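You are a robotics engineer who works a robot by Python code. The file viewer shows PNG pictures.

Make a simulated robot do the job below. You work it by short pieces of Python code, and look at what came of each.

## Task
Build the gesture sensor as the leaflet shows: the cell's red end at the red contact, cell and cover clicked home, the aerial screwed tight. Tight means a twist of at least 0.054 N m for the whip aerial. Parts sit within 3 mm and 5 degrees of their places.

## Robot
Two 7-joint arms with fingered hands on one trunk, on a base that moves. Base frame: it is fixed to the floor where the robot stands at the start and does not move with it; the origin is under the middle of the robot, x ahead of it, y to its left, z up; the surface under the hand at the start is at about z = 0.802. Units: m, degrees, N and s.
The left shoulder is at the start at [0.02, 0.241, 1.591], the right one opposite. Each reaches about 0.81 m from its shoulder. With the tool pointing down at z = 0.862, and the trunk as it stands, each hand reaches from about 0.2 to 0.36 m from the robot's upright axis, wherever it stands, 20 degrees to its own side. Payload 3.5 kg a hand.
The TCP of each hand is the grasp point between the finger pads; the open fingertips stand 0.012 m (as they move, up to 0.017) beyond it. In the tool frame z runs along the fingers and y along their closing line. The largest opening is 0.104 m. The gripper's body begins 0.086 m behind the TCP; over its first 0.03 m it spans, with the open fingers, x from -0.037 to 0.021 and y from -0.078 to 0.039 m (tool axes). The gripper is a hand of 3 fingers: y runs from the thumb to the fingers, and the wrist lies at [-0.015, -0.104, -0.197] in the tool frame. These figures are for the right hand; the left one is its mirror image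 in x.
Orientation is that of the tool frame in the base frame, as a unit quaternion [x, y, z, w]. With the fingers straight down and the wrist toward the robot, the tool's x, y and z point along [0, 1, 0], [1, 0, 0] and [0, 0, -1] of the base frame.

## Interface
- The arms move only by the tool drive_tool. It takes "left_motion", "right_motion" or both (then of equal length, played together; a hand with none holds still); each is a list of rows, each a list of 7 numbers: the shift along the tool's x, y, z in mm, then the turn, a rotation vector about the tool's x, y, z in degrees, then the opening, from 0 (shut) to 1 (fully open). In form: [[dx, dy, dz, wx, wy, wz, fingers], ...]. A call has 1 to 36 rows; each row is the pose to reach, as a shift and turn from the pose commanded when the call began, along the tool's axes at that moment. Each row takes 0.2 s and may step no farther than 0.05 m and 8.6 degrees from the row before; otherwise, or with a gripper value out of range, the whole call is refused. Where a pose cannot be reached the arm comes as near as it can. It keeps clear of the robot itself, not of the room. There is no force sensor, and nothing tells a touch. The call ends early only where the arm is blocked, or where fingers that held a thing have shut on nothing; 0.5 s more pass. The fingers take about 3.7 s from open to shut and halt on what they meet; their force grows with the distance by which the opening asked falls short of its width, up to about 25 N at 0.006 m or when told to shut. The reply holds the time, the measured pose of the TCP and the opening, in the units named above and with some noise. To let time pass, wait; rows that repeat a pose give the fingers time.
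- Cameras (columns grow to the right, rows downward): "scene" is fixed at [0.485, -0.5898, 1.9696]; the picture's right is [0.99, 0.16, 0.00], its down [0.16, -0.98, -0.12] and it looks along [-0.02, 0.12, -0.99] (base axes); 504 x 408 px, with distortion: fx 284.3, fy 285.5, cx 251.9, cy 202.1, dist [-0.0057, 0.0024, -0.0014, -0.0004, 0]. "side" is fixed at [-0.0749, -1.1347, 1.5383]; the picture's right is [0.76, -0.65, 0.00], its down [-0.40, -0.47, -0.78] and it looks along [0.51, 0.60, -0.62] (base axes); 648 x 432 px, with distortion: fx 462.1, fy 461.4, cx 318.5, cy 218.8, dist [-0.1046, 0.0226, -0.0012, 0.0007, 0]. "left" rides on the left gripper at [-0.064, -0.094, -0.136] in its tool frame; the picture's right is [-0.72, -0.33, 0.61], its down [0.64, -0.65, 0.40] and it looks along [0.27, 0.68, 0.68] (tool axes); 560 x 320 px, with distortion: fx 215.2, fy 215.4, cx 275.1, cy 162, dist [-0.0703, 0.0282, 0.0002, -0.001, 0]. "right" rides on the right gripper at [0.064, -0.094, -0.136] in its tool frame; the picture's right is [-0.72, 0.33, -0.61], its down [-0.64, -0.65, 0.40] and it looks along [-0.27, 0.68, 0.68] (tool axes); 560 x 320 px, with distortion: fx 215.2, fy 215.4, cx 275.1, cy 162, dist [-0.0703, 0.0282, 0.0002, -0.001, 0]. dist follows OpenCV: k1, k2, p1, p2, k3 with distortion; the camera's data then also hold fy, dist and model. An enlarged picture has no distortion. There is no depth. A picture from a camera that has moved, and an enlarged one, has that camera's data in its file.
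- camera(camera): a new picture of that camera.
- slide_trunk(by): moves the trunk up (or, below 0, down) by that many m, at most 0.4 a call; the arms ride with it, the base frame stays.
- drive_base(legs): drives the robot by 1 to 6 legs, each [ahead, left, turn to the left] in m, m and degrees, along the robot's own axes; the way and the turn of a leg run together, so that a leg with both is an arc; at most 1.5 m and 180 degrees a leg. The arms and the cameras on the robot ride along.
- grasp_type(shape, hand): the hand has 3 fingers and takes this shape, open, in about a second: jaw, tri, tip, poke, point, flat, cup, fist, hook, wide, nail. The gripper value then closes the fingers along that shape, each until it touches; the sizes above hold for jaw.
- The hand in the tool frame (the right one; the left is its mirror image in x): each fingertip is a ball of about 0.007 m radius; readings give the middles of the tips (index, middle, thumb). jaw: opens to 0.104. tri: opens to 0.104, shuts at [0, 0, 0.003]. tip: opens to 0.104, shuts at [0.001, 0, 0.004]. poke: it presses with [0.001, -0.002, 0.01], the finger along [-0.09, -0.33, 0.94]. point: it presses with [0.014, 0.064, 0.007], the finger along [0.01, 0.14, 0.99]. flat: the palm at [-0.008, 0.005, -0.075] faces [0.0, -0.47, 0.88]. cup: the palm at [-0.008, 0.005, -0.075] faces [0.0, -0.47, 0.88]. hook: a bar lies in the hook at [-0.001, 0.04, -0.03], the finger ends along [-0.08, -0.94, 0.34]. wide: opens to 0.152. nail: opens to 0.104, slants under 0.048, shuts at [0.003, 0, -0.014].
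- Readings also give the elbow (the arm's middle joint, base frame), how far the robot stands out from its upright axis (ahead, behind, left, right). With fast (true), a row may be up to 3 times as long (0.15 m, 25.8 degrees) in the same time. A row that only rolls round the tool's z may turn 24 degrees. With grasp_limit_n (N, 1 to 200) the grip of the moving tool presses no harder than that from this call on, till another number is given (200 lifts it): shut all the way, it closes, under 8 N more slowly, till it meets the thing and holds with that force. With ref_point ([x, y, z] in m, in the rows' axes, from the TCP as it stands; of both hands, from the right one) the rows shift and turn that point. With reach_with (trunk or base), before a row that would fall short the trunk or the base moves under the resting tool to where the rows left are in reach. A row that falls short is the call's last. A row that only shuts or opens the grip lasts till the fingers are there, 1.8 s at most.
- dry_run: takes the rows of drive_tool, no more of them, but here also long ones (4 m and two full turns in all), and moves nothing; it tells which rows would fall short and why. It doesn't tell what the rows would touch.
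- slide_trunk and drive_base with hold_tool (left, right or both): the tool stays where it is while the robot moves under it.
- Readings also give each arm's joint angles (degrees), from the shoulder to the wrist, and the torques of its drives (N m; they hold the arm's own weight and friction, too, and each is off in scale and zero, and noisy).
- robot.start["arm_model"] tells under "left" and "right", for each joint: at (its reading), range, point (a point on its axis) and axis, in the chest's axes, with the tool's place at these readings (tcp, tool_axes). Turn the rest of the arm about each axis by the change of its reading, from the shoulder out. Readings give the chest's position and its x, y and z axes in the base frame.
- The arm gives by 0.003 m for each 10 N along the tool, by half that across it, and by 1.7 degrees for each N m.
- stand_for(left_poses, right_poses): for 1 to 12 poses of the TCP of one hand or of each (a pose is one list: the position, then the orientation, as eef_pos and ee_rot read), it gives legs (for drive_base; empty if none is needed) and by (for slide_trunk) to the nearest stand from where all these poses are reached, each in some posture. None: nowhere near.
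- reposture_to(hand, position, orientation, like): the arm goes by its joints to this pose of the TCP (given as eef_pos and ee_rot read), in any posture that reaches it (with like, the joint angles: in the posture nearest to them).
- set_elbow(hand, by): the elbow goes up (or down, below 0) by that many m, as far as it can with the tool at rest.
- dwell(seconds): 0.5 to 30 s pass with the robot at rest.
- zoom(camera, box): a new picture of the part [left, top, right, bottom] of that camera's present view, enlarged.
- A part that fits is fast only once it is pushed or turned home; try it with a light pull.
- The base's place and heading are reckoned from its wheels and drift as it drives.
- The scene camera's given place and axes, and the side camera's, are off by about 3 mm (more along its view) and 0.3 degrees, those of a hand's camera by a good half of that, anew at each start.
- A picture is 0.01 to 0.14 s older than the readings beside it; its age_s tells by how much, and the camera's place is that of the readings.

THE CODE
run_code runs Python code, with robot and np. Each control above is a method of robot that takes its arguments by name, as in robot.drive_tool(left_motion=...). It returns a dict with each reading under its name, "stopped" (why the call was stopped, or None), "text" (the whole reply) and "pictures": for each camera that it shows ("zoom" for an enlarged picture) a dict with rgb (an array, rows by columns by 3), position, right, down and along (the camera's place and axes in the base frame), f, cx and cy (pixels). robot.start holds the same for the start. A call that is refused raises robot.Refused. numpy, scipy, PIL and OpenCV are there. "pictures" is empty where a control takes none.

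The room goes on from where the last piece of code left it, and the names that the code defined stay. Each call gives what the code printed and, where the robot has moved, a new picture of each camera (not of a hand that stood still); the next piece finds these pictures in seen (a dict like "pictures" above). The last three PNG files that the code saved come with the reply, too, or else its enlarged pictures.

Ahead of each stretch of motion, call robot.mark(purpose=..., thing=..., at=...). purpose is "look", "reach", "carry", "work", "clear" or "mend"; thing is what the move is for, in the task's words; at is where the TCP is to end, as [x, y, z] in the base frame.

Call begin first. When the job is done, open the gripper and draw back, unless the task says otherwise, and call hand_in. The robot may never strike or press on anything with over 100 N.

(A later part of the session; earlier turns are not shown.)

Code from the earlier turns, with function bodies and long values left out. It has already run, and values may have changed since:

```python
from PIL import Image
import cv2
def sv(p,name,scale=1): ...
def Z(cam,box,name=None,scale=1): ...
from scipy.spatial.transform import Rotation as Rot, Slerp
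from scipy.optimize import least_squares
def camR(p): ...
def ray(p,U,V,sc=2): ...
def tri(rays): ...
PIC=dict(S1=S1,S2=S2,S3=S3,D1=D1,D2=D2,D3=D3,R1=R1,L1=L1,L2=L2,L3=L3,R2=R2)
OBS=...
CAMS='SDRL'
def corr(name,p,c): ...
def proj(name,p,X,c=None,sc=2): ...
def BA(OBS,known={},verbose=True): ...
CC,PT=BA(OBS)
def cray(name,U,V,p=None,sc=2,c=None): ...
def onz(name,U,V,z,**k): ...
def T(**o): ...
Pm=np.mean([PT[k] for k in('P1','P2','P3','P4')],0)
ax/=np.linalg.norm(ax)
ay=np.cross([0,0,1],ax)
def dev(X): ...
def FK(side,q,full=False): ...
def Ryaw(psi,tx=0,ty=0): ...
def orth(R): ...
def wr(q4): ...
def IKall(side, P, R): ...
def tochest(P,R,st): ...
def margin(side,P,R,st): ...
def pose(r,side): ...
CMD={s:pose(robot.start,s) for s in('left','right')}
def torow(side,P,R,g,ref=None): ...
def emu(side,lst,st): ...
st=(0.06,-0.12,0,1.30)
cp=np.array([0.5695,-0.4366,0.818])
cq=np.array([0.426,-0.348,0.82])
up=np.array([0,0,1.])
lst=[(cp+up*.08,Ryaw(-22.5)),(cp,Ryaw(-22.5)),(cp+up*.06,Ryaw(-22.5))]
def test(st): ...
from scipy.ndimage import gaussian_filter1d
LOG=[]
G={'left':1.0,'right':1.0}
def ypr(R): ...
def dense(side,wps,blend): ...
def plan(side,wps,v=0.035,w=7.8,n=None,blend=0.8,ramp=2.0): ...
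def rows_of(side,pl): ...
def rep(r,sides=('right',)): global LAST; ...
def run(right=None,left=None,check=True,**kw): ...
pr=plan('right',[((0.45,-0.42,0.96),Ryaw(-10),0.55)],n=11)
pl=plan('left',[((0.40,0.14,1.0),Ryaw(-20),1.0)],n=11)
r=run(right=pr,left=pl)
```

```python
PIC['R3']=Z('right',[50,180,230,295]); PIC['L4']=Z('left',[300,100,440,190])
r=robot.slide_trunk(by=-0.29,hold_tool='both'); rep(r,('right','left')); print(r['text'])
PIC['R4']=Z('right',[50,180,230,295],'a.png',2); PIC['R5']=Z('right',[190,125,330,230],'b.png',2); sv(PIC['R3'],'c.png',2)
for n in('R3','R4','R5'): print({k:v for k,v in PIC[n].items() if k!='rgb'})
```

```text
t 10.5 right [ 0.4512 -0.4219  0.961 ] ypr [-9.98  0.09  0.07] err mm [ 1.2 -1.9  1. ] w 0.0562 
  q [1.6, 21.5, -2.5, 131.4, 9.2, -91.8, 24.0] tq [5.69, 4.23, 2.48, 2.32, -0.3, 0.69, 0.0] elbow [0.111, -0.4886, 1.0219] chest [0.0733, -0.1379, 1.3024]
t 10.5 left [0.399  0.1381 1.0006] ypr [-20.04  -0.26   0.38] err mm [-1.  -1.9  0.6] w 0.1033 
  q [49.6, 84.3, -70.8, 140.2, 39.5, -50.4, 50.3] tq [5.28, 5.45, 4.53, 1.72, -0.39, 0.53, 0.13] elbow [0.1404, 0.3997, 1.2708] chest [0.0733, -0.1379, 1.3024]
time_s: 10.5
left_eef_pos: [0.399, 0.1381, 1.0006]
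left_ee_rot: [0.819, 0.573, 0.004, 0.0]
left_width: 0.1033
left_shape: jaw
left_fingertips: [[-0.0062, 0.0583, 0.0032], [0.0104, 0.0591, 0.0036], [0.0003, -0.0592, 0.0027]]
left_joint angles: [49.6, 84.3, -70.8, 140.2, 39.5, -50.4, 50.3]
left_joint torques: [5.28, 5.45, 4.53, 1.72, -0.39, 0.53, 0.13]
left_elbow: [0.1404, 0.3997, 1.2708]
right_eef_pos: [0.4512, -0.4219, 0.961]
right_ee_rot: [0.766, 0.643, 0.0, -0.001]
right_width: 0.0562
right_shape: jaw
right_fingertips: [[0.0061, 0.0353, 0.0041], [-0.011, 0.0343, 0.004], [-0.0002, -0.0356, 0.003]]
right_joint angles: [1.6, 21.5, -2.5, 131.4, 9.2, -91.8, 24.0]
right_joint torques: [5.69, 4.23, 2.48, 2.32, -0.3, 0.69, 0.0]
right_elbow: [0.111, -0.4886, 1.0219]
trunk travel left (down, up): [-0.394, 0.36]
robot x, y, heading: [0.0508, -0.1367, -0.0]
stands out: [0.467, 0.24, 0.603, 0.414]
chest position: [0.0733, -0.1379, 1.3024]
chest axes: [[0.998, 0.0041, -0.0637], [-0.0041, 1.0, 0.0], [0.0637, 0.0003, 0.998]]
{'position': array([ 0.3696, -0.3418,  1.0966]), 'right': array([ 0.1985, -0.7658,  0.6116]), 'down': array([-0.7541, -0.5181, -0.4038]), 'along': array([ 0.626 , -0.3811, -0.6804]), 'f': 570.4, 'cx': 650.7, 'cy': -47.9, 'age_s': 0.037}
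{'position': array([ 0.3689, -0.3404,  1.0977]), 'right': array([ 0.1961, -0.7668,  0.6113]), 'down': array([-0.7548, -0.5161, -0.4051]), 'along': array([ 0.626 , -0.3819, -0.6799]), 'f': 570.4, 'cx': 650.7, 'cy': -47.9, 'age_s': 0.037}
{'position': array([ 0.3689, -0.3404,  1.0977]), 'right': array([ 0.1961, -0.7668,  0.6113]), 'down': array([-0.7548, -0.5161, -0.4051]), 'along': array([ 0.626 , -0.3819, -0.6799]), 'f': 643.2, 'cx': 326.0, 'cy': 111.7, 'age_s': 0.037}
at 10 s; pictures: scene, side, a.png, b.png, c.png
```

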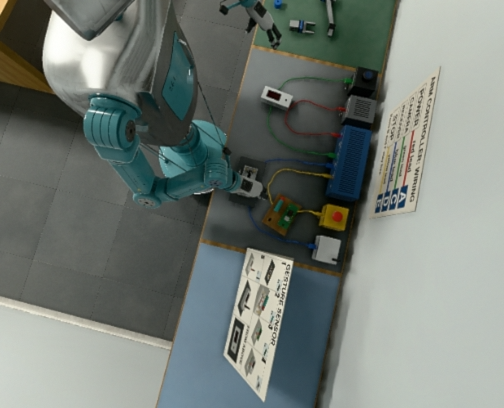

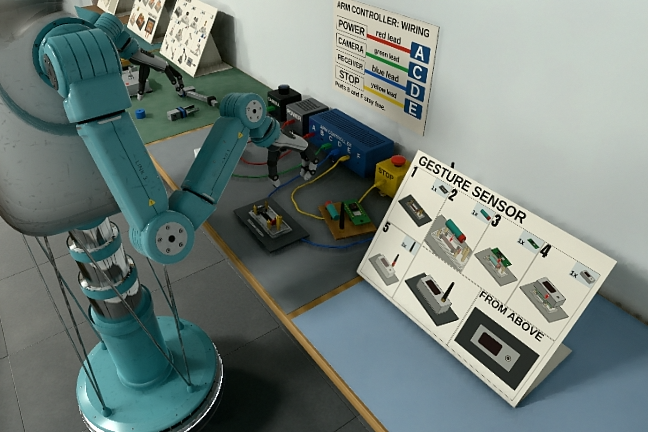

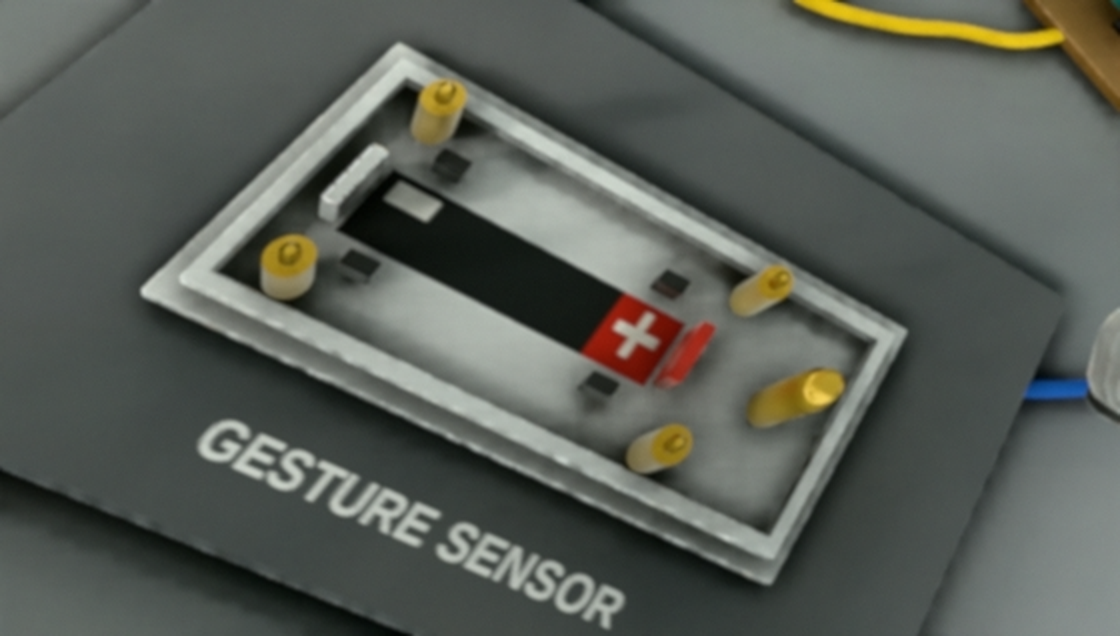

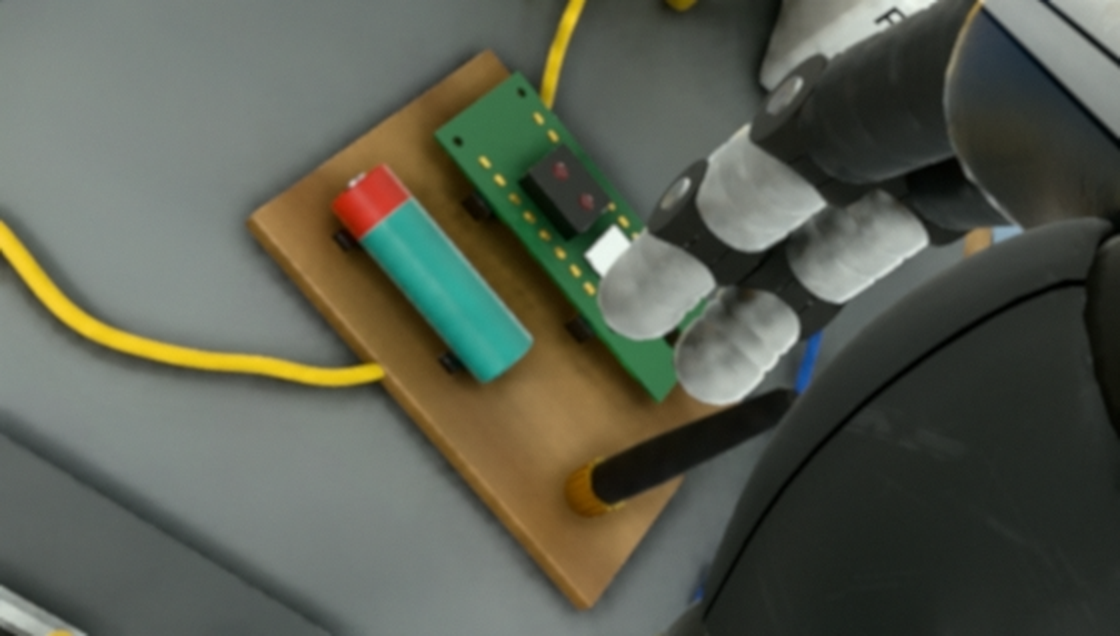

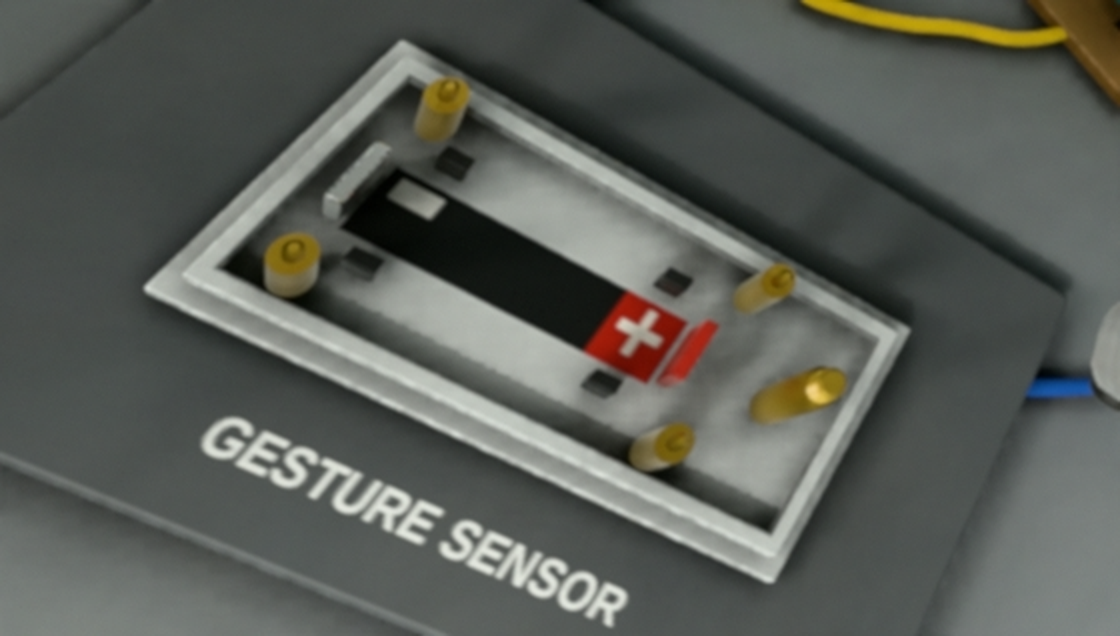

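```python
for s in CMD: CMD[s]=pose(LAST,s)
STOP={n:'s0'+n[0] for n in('R1','R2','L1','L2','L3')}; STOP.update(R3='a',L4='aL',R4='b',R5='b')
def add(name,**o):
    for k,uv in o.items(): OBS.setdefault(k,{})[name]=uv
add('R4',P1=(291,246),P2=(448,88),P3=(680,440),P4=(783,275),stud=(825,383),c1=(140,292),c2=(399,41),c3=(769,585),c4=(908,330),plus=(636,335),m4=(1063,296))
add('R3',P1=(294,244),P2=(451,85),P3=(682,438),P4=(786,273),stud=(827,381),c1=(143,289),c2=(402,39),c3=(772,583),c4=(911,328),plus=(639,333))
add('R5',t1=(249,216),t2=(487,48),t3=(585,606),h1=(458,141),h2=(522,92),b1=(434,132),b2=(518,71),b3=(659,401))
OBS['atop']=dict(S2=(365,461),D2=(571,275))
CAL=dict(c=CC.copy(),odo=np.zeros(3),n={})
def corr(name,p,cal=None):
    if cal is None or not isinstance(cal,dict): cal=CAL
    R=camR(p); o=np.array(p['position'],float); e=cal['c'][CAMS.index(name[0])]
    st=STOP.get(name)
    if st in cal['n']:
        nz=cal['n'][st]; Rn=Rot.from_rotvec(nz[3:]).as_matrix(); piv=o+R[:,2]*0.175
        o=piv+Rn@(o-piv)+nz[:3]; R=Rn@R
    o=o+R@e[:3]; R=R@Rot.from_rotvec(e[3:]).as_matrix()
    if name[0] in 'SD' or (st or '').startswith('s0'):
        d=cal['odo']; Rz=Rot.from_euler('z',d[2]).as_matrix(); b=np.array([.05,-.14,0])
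        o=Rz@(o-b)+b+[d[0],d[1],0]; R=Rz@R
    return o,R
TIPS=[]  # (picture name, point in base frame from readings, uv, sigma px)
def BA(verbose=True,show=None):
    global CAL,PT
    keys=[k for k in OBS if len(OBS[k])>1]
    X0=np.array([PT[k] if k in PT else tri([cray(n,*uv) for n,uv in OBS[k].items()])[0] for k in keys])
    names=sorted({n for k in keys for n in OBS[k]}|{t[0] for t in TIPS}); stops=sorted({STOP[n] for n in names if n in STOP})
    idx={n:([i for i,k in enumerate(keys) if n in OBS[k]],np.array([OBS[k][n] for k in keys if n in OBS[k]],float)) for n in names}
    sig=np.array([[.003,.003,.005]+[np.radians(.3)]*3]*2+[[.0017,.0017,.0025]+[np.radians(.18)]*3]*2).ravel()
    sig=np.r_[sig,.004,.004,np.radians(.5),np.tile([.0004]*3+[np.radians(.1)]*3,len(stops))]; m=len(sig)
    def un(x): return dict(c=x[:24].reshape(4,6),odo=x[24:27],n=dict(zip(stops,x[27:m].reshape(-1,6)))),x[m:].reshape(-1,3)
    def f(x):
        cal,X=un(x); r=[x[:m]/sig]
        for n,(ii,uv) in idx.items():
            if len(ii): r.append(((proj(n,PIC[n],X[ii],cal)-uv)/1.5).ravel())
        for n,Xk,uv,sg in TIPS:
            r.append((proj(n,PIC[n],Xk,dict(cal,n={}))-uv)/sg)
        return np.concatenate(r)
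    x0=np.r_[CAL['c'].ravel(),CAL['odo'],np.concatenate([CAL['n'].get(s,np.zeros(6)) for s in stops]),X0.ravel()]
    s=least_squares(f,x0,loss='soft_l1',f_scale=2,x_scale=1e-3,max_nfev=15)
    CAL,X=un(s.x); PT=dict(zip(keys,X))
    sd=np.sqrt(np.diag(np.linalg.inv(s.jac.T@s.jac)))[m:].reshape(-1,3)
    if verbose:
        c=CAL['c']; print(np.c_[c[:,:3]*1000,np.degrees(c[:,3:])].round(2),'odo',CAL['odo'][:2]*1000,np.degrees(CAL['odo'][2]))
        print({k:np.r_[v[:3]*1000,np.degrees(v[3:])].round(2).tolist() for k,v in CAL['n'].items()})
        for i,k in enumerate(keys):
            res={n:np.round(proj(n,PIC[n],PT[k])-uv,1).tolist() for n,uv in OBS[k].items()}
            bad={n:v for n,v in res.items() if np.hypot(*v)>3}
            if show is None or k in show or bad: print(k,PT[k],(sd[i]*1000).round(1),bad)
        for n,Xk,uv,sg in TIPS: print('tip',n,(proj(n,PIC[n],Xk,dict(CAL,n={}))-uv).round(1))
BA()
def tipsw(r,side='right'):
    P,R=pose(r,side); return P+np.array(r[side+'_fingertips'])@R.T
def overlay(name,pts=(),lines=(),balls=(),out='a.png',sc=2,cal=None):
    p=PIC[name]; im=np.array(Image.fromarray(p['rgb']).resize((p['rgb'].shape[1]*sc,p['rgb'].shape[0]*sc),Image.LANCZOS)); o,R=corr(name,p,cal)
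    I=lambda X: (np.atleast_2d(proj(name,p,X,cal,sc))*16).round().astype(np.int32)
    for X in pts: cv2.circle(im,tuple(I(X)[0].tolist()),32,(255,0,255),-1,cv2.LINE_AA,4)
    lines=list(lines)
    for X,rad in balls:
        d=(X-o)/np.linalg.norm(X-o); lines.append(circ(X,d,rad))
    for L in lines: cv2.polylines(im,[I(np.array(L))],False,(255,255,0),1,cv2.LINE_AA,4)
    Image.fromarray(im).save(out)
def circ(X,d,rad):
    d=np.array(d,float); a=np.cross(d,[.3,.5,.81]); a/=np.linalg.norm(a); b=np.cross(d,a); t=np.linspace(0,2*np.pi,40)
    return X+rad*(np.outer(np.cos(t),a)+np.outer(np.sin(t),b))
def zoomat(cam,X,half,name,out=None):
    p=robot.camera(camera=cam)['pictures'][cam]; R=camR(p); q=(np.array(X)-p['position'])@R
    uv,_=cv2.projectPoints(q.reshape(1,3),np.zeros(3),np.zeros(3),np.array([[p['f'],0,p['cx']],[0,p['fy'],p['cy']],[0,0,1.]]),np.array(p['dist'],float)); u,v=uv.ravel()
    H,W=p['rgb'].shape[:2]; hw=half; hh=half*H/W; u=np.clip(u,hw,W-hw); v=np.clip(v,hh,H-hh)
    PIC[name]=Z(cam,[int(round(a)) for a in(u-hw,v-hh,u+hw,v+hh)],out,2)
    if cam in('left','right'): STOP[name]='%s%d'%(cam[0],len(LOG))
    return PIC[name]
zoomat('right',CMD['right'][0],90,'R6'); STOP['R6']='b'
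overlay('R6',balls=[(x,.007) for x in tipsw(LAST)],cal=dict(CAL,n={}))
zoomat('side',CMD['right'][0],54,'D5'); overlay('D5',balls=[(x,.007) for x in tipsw(LAST)],out='b.png')
print(proj('R6',PIC['R6'],tipsw(LAST),dict(CAL,n={})),proj('D5',PIC['D5'],tipsw(LAST)))
```

```text
[[-1.58 -3.46 -3.26  0.05 -0.1   0.33]
 [-1.09  0.39 -1.89  0.05  0.    0.03]
 [ 0.32 -1.04 -0.07  0.04 -0.11 -0.11]
 [ 1.67 -0.62  1.62 -0.03 -0.12  0.02]] odo [0.4929 1.5763] -0.10368547535339484
{'a': [-0.34, 0.53, -0.05, 0.13, 0.04, -0.0], 'b': [0.34, -0.55, -0.11, -0.08, 0.02, 0.01], 's0L': [0.02, -0.07, -0.06, 0.05, -0.02, 0.03], 's0R': [0.04, 0.04, 0.2, -0.03, -0.03, 0.02]}
P1 [ 0.4131 -0.3133  0.8396] [1.6 1.5 2.1] {}
P2 [ 0.4467 -0.317   0.8395] [1.7 1.5 2.1] {}
P3 [ 0.4053 -0.3848  0.8394] [1.6 1.5 2. ] {}
P4 [ 0.4391 -0.3883  0.8394] [1.7 1.5 2.1] {}
stud [ 0.4202 -0.4022  0.8544] [1.6 1.5 2. ] {}
c1 [ 0.4034 -0.2961  0.8117] [1.7 1.5 2.2] {}
c2 [ 0.4593 -0.302   0.8123] [1.7 1.5 2.2] {}
c3 [ 0.3903 -0.4192  0.8118] [1.6 1.6 2.1] {}
c4 [ 0.446  -0.4254  0.812 ] [1.7 1.6 2.1] {}
m1 [ 0.38   -0.2581  0.8078] [1.7 1.6 2.2] {}
m2 [ 0.4904 -0.2692  0.807 ] [1.8 1.6 2.3] {}
m3 [ 0.3596 -0.4511  0.8057] [1.7 1.6 2.2] {}
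m4 [ 0.4696 -0.463   0.8077] [1.7 1.6 2.1] {'R1': [-2.3, 2.8], 'L2': [-3.5, -2.0]}
plus [ 0.4244 -0.3715  0.812 ] [1.7 1.5 2.2] {}
t1 [ 0.5619 -0.3874  0.8048] [1.9 1.6 2.2] {'R1': [3.5, -2.8]}
t2 [ 0.6633 -0.4289  0.8045] [2.1 1.7 2.3] {}
t3 [ 0.5087 -0.5158  0.8045] [1.8 1.7 2.2] {}
t4 [ 0.6109 -0.5573  0.8037] [2.  1.9 2.3] {}
h1 [ 0.6143 -0.4279  0.8151] [2.  1.7 2.3] {}
h2 [ 0.6456 -0.4411  0.8152] [2.  1.7 2.2] {}
h3 [ 0.5867 -0.4945  0.8151] [1.9 1.7 2.2] {}
h4 [ 0.6181 -0.5076  0.8149] [2.  1.7 2.2] {}
hb [ 0.5961 -0.5158  0.8151] [1.9 1.7 2.2] {}
b1 [ 0.6119 -0.4208  0.8154] [2.  1.6 2.2] {}
b2 [ 0.6525 -0.4376  0.8148] [2.1 1.7 2.3] {}
b3 [ 0.5725 -0.5166  0.8147] [1.9 1.7 2.2] {}
b4 [ 0.6128 -0.5333  0.8145] [2.  1.8 2.2] {}
v1 [0.4371 0.0524 0.8357] [2.1 2.1 2.6] {}
v2 [ 0.4251 -0.0013  0.8356] [2.  1.9 2.5] {}
v2b [ 0.4247 -0.0011  0.8014] [2.  1.9 2.6] {}
v3 [0.5573 0.0255 0.8356] [2.2 2.  2.5] {}
v4 [ 0.5456 -0.0282  0.8352] [2.1 1.8 2.4] {}
v1b [0.4362 0.0521 0.8022] [2.1 2.1 2.7] {}
vh [0.5316 0.0029 0.8362] [2.2 1.9 2.5] {}
atop [ 0.5382 -0.5045  0.8939] [1.8 1.7 2. ] {}
[[595.3512 121.8488]
 [671.9013 194.0431]
 [441.8819 566.9974]] [[808.3362 394.76  ]
 [847.2173 437.2527]
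 [496.4836 509.2984]]
at 10 s; pictures: a.png, b.png
```

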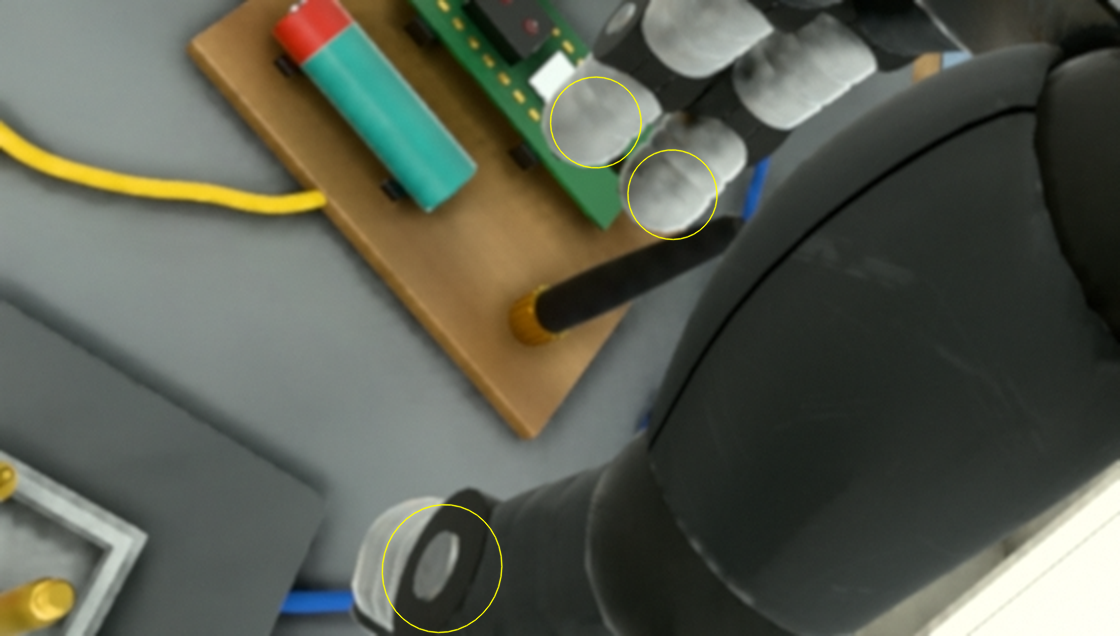

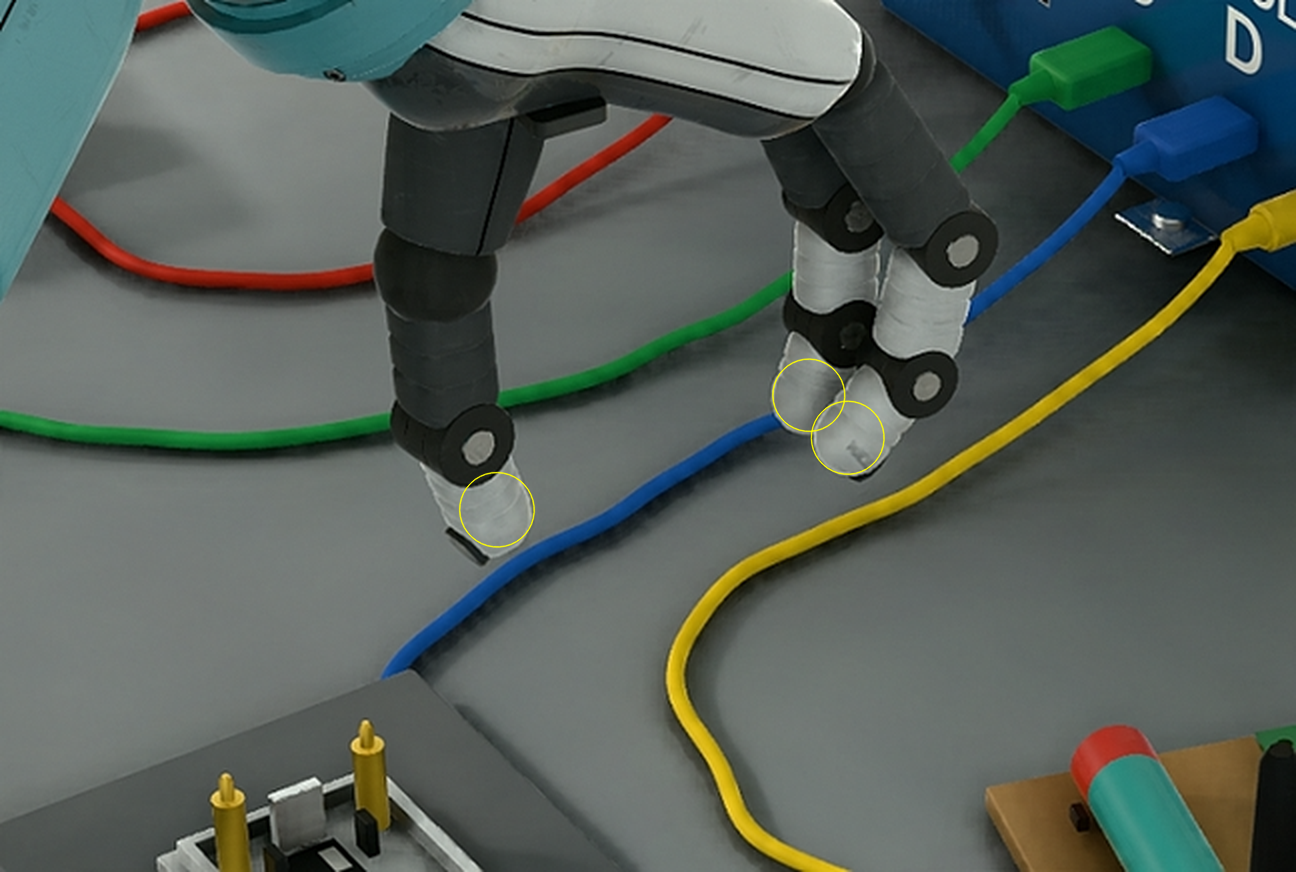

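```python
tw=tipsw(LAST)
TIPS+= [('R6',tw[0],np.array((586,121)),5),('R6',tw[1],np.array((663,191)),5),('D5',tw[0],np.array((807,399)),5),('D5',tw[1],np.array((846,440)),5)]
BA(show=['P1','P2','P3','P4','stud','t1','h1','v2b'])
def up2(name,sc=2):
    p=PIC[name]; return np.array(Image.fromarray(p['rgb']).resize((p['rgb'].shape[1]*sc,p['rgb'].shape[0]*sc),Image.BICUBIC))
def cylpts(c,yaw,pit,L,rad):
    d=np.array([np.cos(yaw)*np.cos(pit),np.sin(yaw)*np.cos(pit),np.sin(pit)]); return np.r_[circ(c+d*L/2,d,rad),circ(c-d*L/2,d,rad)]
def cellmask(name,pts):
    im=up2(name); hsv=cv2.cvtColor(im,cv2.COLOR_RGB2HSV).astype(int); h,s,v=hsv[...,0],hsv[...,1],hsv[...,2]
    m=(((h>78)&(h<100)&(s>60))|(((h<7)|(h>172))&(s>110)))&(v>45)
    roi=np.zeros(m.shape,np.uint8); cv2.fillConvexPoly(roi,cv2.convexHull(proj(name,PIC[name],pts).astype(np.int32)),1); roi=cv2.dilate(roi,np.ones((15,15),np.uint8))
    m=cv2.morphologyEx((m&(roi>0)).astype(np.uint8),cv2.MORPH_OPEN,np.ones((5,5),np.uint8)); return m
TH=np.linspace(0,2*np.pi,72,endpoint=False); DIR=np.c_[np.cos(TH),np.sin(TH)]
x0=np.array([0.5694,-0.4356,0.8145,np.radians(67.5),0,0.063,0.009])
cp_=lambda x: cylpts(x[:3],*x[3:])
names=['S2','D2','L2','R1','R5']
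sup={n:(np.argwhere(cellmask(n,cp_(x0)))[:,::-1]@DIR.T).max(0)+.5 for n in names}
s=least_squares(lambda x: np.concatenate([(proj(n,PIC[n],cp_(x))@DIR.T).max(0)-sup[n] for n in names]),x0,loss='soft_l1',x_scale=[1e-3]*3+[.02,.02,1e-3,1e-3]); CELL=s.x
print(CELL,np.degrees(CELL[3:5]),np.abs(s.fun).reshape(5,-1).mean(1))
for n,o in zip(['D2','R5'],'ab'): overlay(n,lines=[cp_(CELL)[:40],cp_(CELL)[40:]],out=o+'.png')
def setdev():
    global Pm,ax,ay,DYAW
    Pm=np.mean([PT[k] for k in('P1','P2','P3','P4')],0)
    ax=(PT['P3']+PT['P4']-PT['P1']-PT['P2'])+(PT['c3']+PT['c4']-PT['c1']-PT['c2']); ax[2]=0; ax/=np.linalg.norm(ax); ay=np.cross([0,0,1],ax); DYAW=np.degrees(np.arctan2(ax[1],ax[0])); print('dev',Pm,DYAW)
def W(x,y,z): return np.r_[Pm[:2],0]+(ax*x+ay*y+up*z)/1000
setdev()
zf=PT['plus'][2]
print('strip',[dev(onz('R4',*uv,zf)).round(1) for uv in[(339,229),(395,172),(645,385),(683,323)]])
print('grey',[dev(onz('R4',*uv,zf+.0158)).round(1) for uv in[(321,196),(372,143),(388,151),(337,204)]])
print('red',[dev(onz('R4',*uv,zf+.015)).round(1) for uv in[(668,377),(702,322),(717,327),(681,383)]])
print('nub',T(L2=(258,477),R5=(355,180),S2=(522,207)), CELL[:3]+CELL[5]/2*np.array([np.cos(CELL[3]),np.sin(CELL[3]),0]))
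```

```text
[[-1.73 -3.17 -3.73  0.03 -0.12  0.34]
 [-1.08  0.02 -2.41  0.05  0.02  0.01]
 [ 1.46 -0.88 -0.61  0.04 -0.08 -0.11]
 [ 1.83 -1.32  0.86 -0.01 -0.11  0.01]] odo [0.4905 1.6283] -0.10479638470950274
{'a': [-0.33, 0.53, -0.03, 0.13, 0.04, -0.0], 'b': [0.35, -0.54, -0.08, -0.08, 0.01, 0.02], 's0L': [0.03, -0.1, -0.04, 0.04, -0.02, 0.03], 's0R': [0.03, 0.07, 0.15, -0.03, -0.03, 0.03]}
P1 [ 0.4129 -0.3141  0.8408] [0.7 0.7 1. ] {}
P2 [ 0.4465 -0.3179  0.8407] [0.7 0.7 1. ] {}
P3 [ 0.4051 -0.3856  0.8406] [0.7 0.7 0.9] {}
P4 [ 0.4389 -0.3892  0.8407] [0.7 0.7 0.9] {}
stud [ 0.4199 -0.403   0.8556] [0.7 0.7 0.9] {}
m4 [ 0.4693 -0.4638  0.809 ] [0.8 0.7 1. ] {'R1': [-2.4, 2.8], 'L2': [-3.5, -2.0]}
t1 [ 0.5616 -0.3883  0.8062] [0.9 0.7 1. ] {'R1': [3.5, -2.8]}
h1 [ 0.6139 -0.4287  0.8165] [1.  0.8 1.1] {}
v2b [ 0.4245 -0.0023  0.8026] [1.3 1.5 1.5] {}
tip R6 [ 1.3 -0.5]
tip R6 [0.8 1.6]
tip D5 [ 0.2 -1.3]
tip D5 [0.  0.2]
[ 0.5683 -0.4367  0.8173  1.1829  0.0149  0.0618  0.0086] [67.7725  0.8538] [0.853  1.5163 0.8446 1.5817 1.3911]
dev [ 0.4258 -0.3517  0.8407] -96.13356822978115
strip [array([-35.6,  -6.6, 813.3]), array([-35.3,   6.3, 813.3]), array([ 28.2,  -6.8, 813.3]), array([ 27.5,   6.6, 813.3])]
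grey [array([-39.8,  -6.1, 829.1]), array([-40. ,   5.3, 829.1]), array([-37. ,   5.4, 829.1]), array([-37. ,  -6.1, 829.1])]
red [array([ 29.3,  -6.4, 828.3]), array([ 28.9,   5.1, 828.3]), array([ 32. ,   5.5, 828.3]), array([ 32.1,  -6.3, 828.3])]
nub (array([ 0.5813, -0.4057,  0.8175]), [0.5, 0.7, 1.0]) [ 0.58   -0.4081  0.8173]
at 10 s; pictures: a.png, b.png
```

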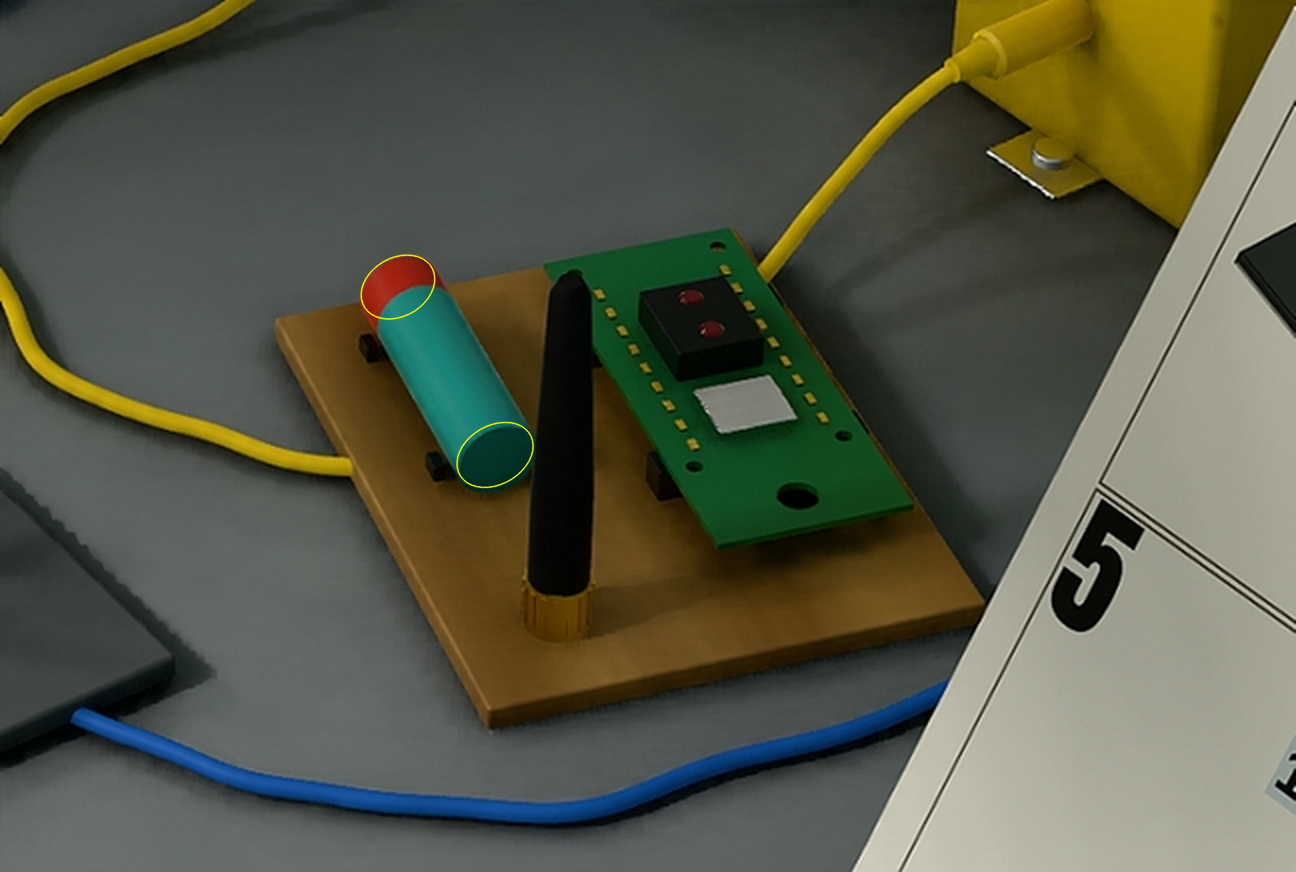

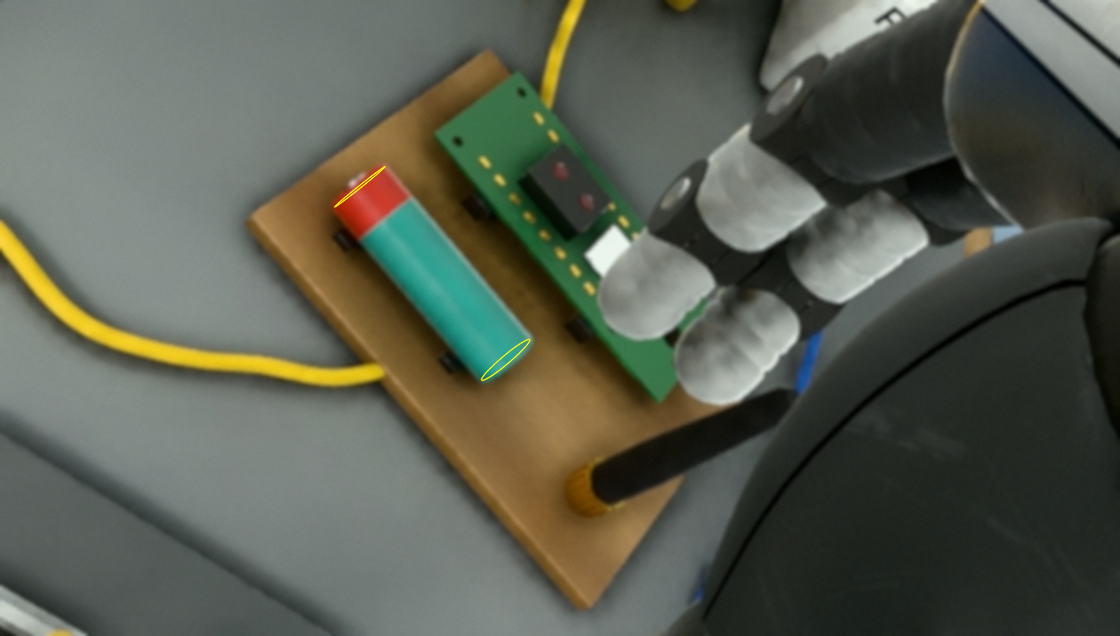

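```python
cellc=np.array([0.5686,-0.436,0.817]); cy=-22.4
robot.mark(purpose='reach',thing='cell',at=[0.5686,-0.436,0.822])
r=run(plan('right',[(cellc+[-.005,0,.065],Ryaw(cy),0.3),(cellc+[0,0,.028],Ryaw(cy),0.27)]))
print(r['right_fingertips'])
zoomat('right',cellc+[0,0,.01],95,'R7'); zoomat('side',cellc,54,'D6')
x=CELL.copy(); x[4]=0; x[5]=.063; x[6]=.009; x[2]=.817
overlay('R7',lines=[cp_(x)[:40],cp_(x)[40:]],pts=[PT[k] for k in('t1','t2','t3','h1','h2','b1','b2')]); overlay('D6',balls=[(x,.007) for x in tipsw(LAST)],out='b.png')
```

```text
t 12.5 right [ 0.5666 -0.4341  0.8438] ypr [-22.33   0.29   0.19] err mm [-2.   1.9 -1.2] w 0.0272 
  q [16.6, 12.7, -7.8, 89.0, -4.5, -68.3, 32.1] tq [9.51, 2.32, 1.94, 3.21, -0.36, 0.65, 0.04] elbow [0.1901, -0.4399, 1.0225] chest [0.0731, -0.1379, 1.3024]
[[0.0059, 0.019, 0.0035], [-0.0113, 0.0203, 0.0045], [0.0004, -0.0194, 0.0021]]
at 13 s; pictures: scene, right, side, a.png, b.png
```

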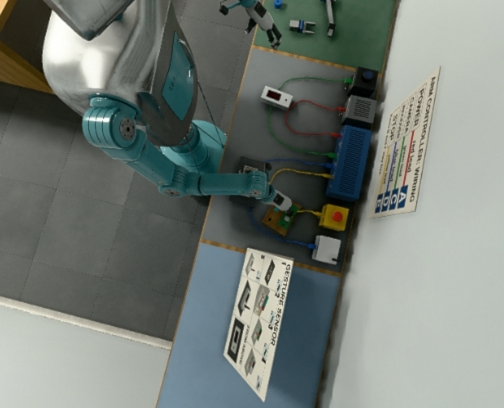

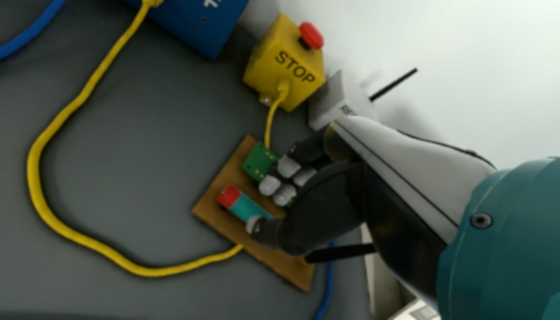

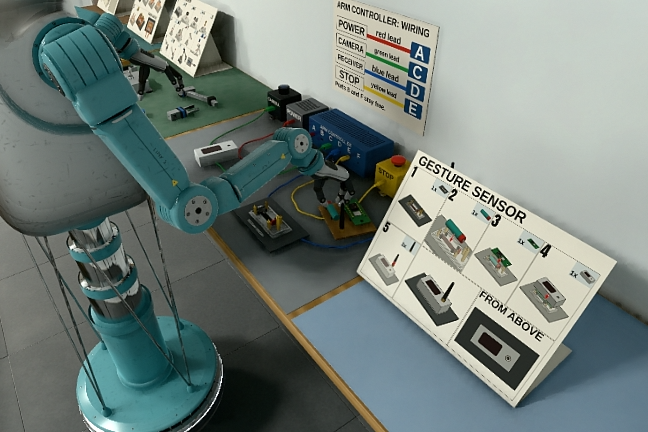

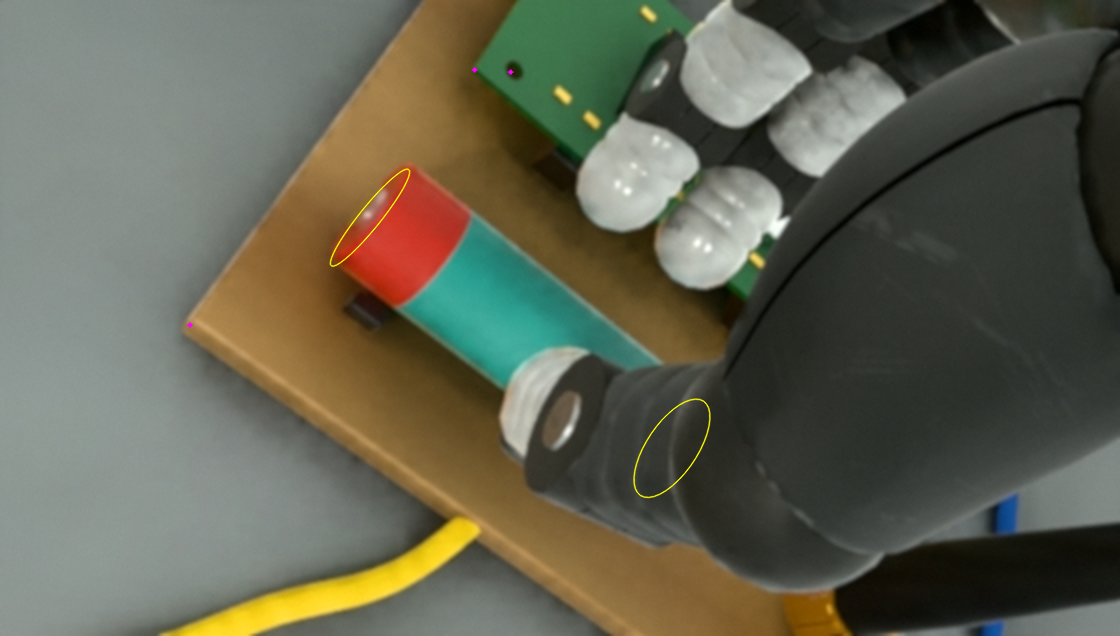

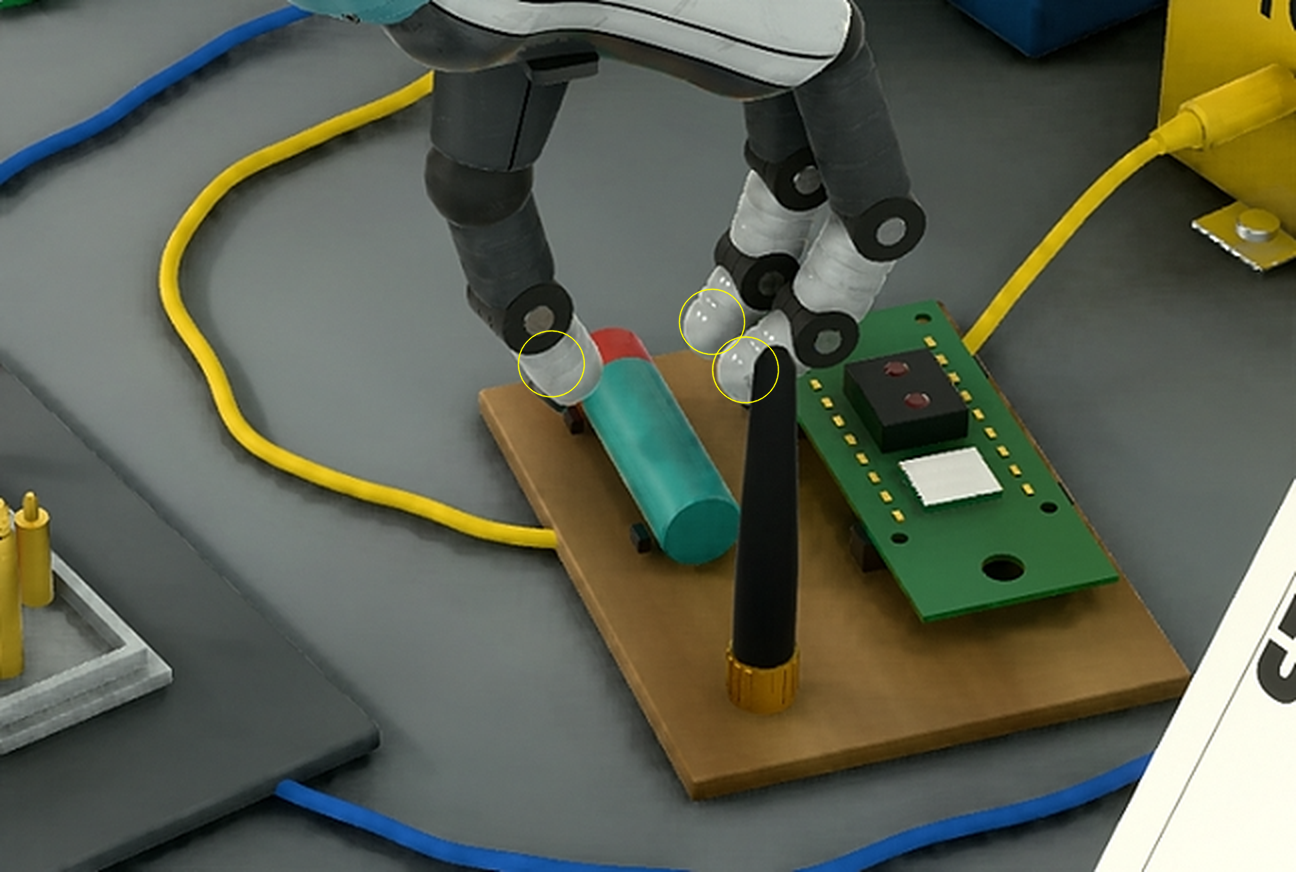

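```python
add('R7',t1=(186,320),h1=(514,70),b1=(475,67))
def resync(side,d): CMD[side]=(CMD[side][0]+np.array(d)/1000,CMD[side][1])
resync('right',[-1.6,1.9,-1.1])
g=cellc+[0.0004,-0.0002,.0045]
pl=plan('right',[(g,Ryaw(cy),0.27)],v=.012)+[(g,Ryaw(cy),0.0)]
r=run(pl,grasp_limit_n=20)
print(r['right_fingertips'])
zoomat('right',cellc+[0,0,.0],85,'R8'); zoomat('side',cellc,54,'D7')
overlay('R8',lines=[cp_(x)[:40],cp_(x)[40:]],pts=[PT[k] for k in('t1','t2','t3','h1','h2','b1','b2')]); overlay('D7',lines=[cp_(x)[:40],cp_(x)[40:]],out='b.png')
```

```text
t 15.2 right [ 0.5704 -0.4407  0.8213] ypr [-22.33   0.29   0.19] err mm [ 1.4 -4.5 -0.2] w 0.0101 
  q [16.9, 12.3, -7.9, 84.0, -5.0, -63.6, 32.6] tq [9.75, 3.03, 1.73, 2.69, -0.17, 0.33, 0.0] elbow [0.19, -0.4396, 1.0185] chest [0.0731, -0.1379, 1.3024]
[[0.0055, 0.0105, 0.0035], [-0.0117, 0.0098, 0.0044], [0.0, -0.0171, 0.0029]]
at 15 s; pictures: scene, right, side, a.png, b.png
```

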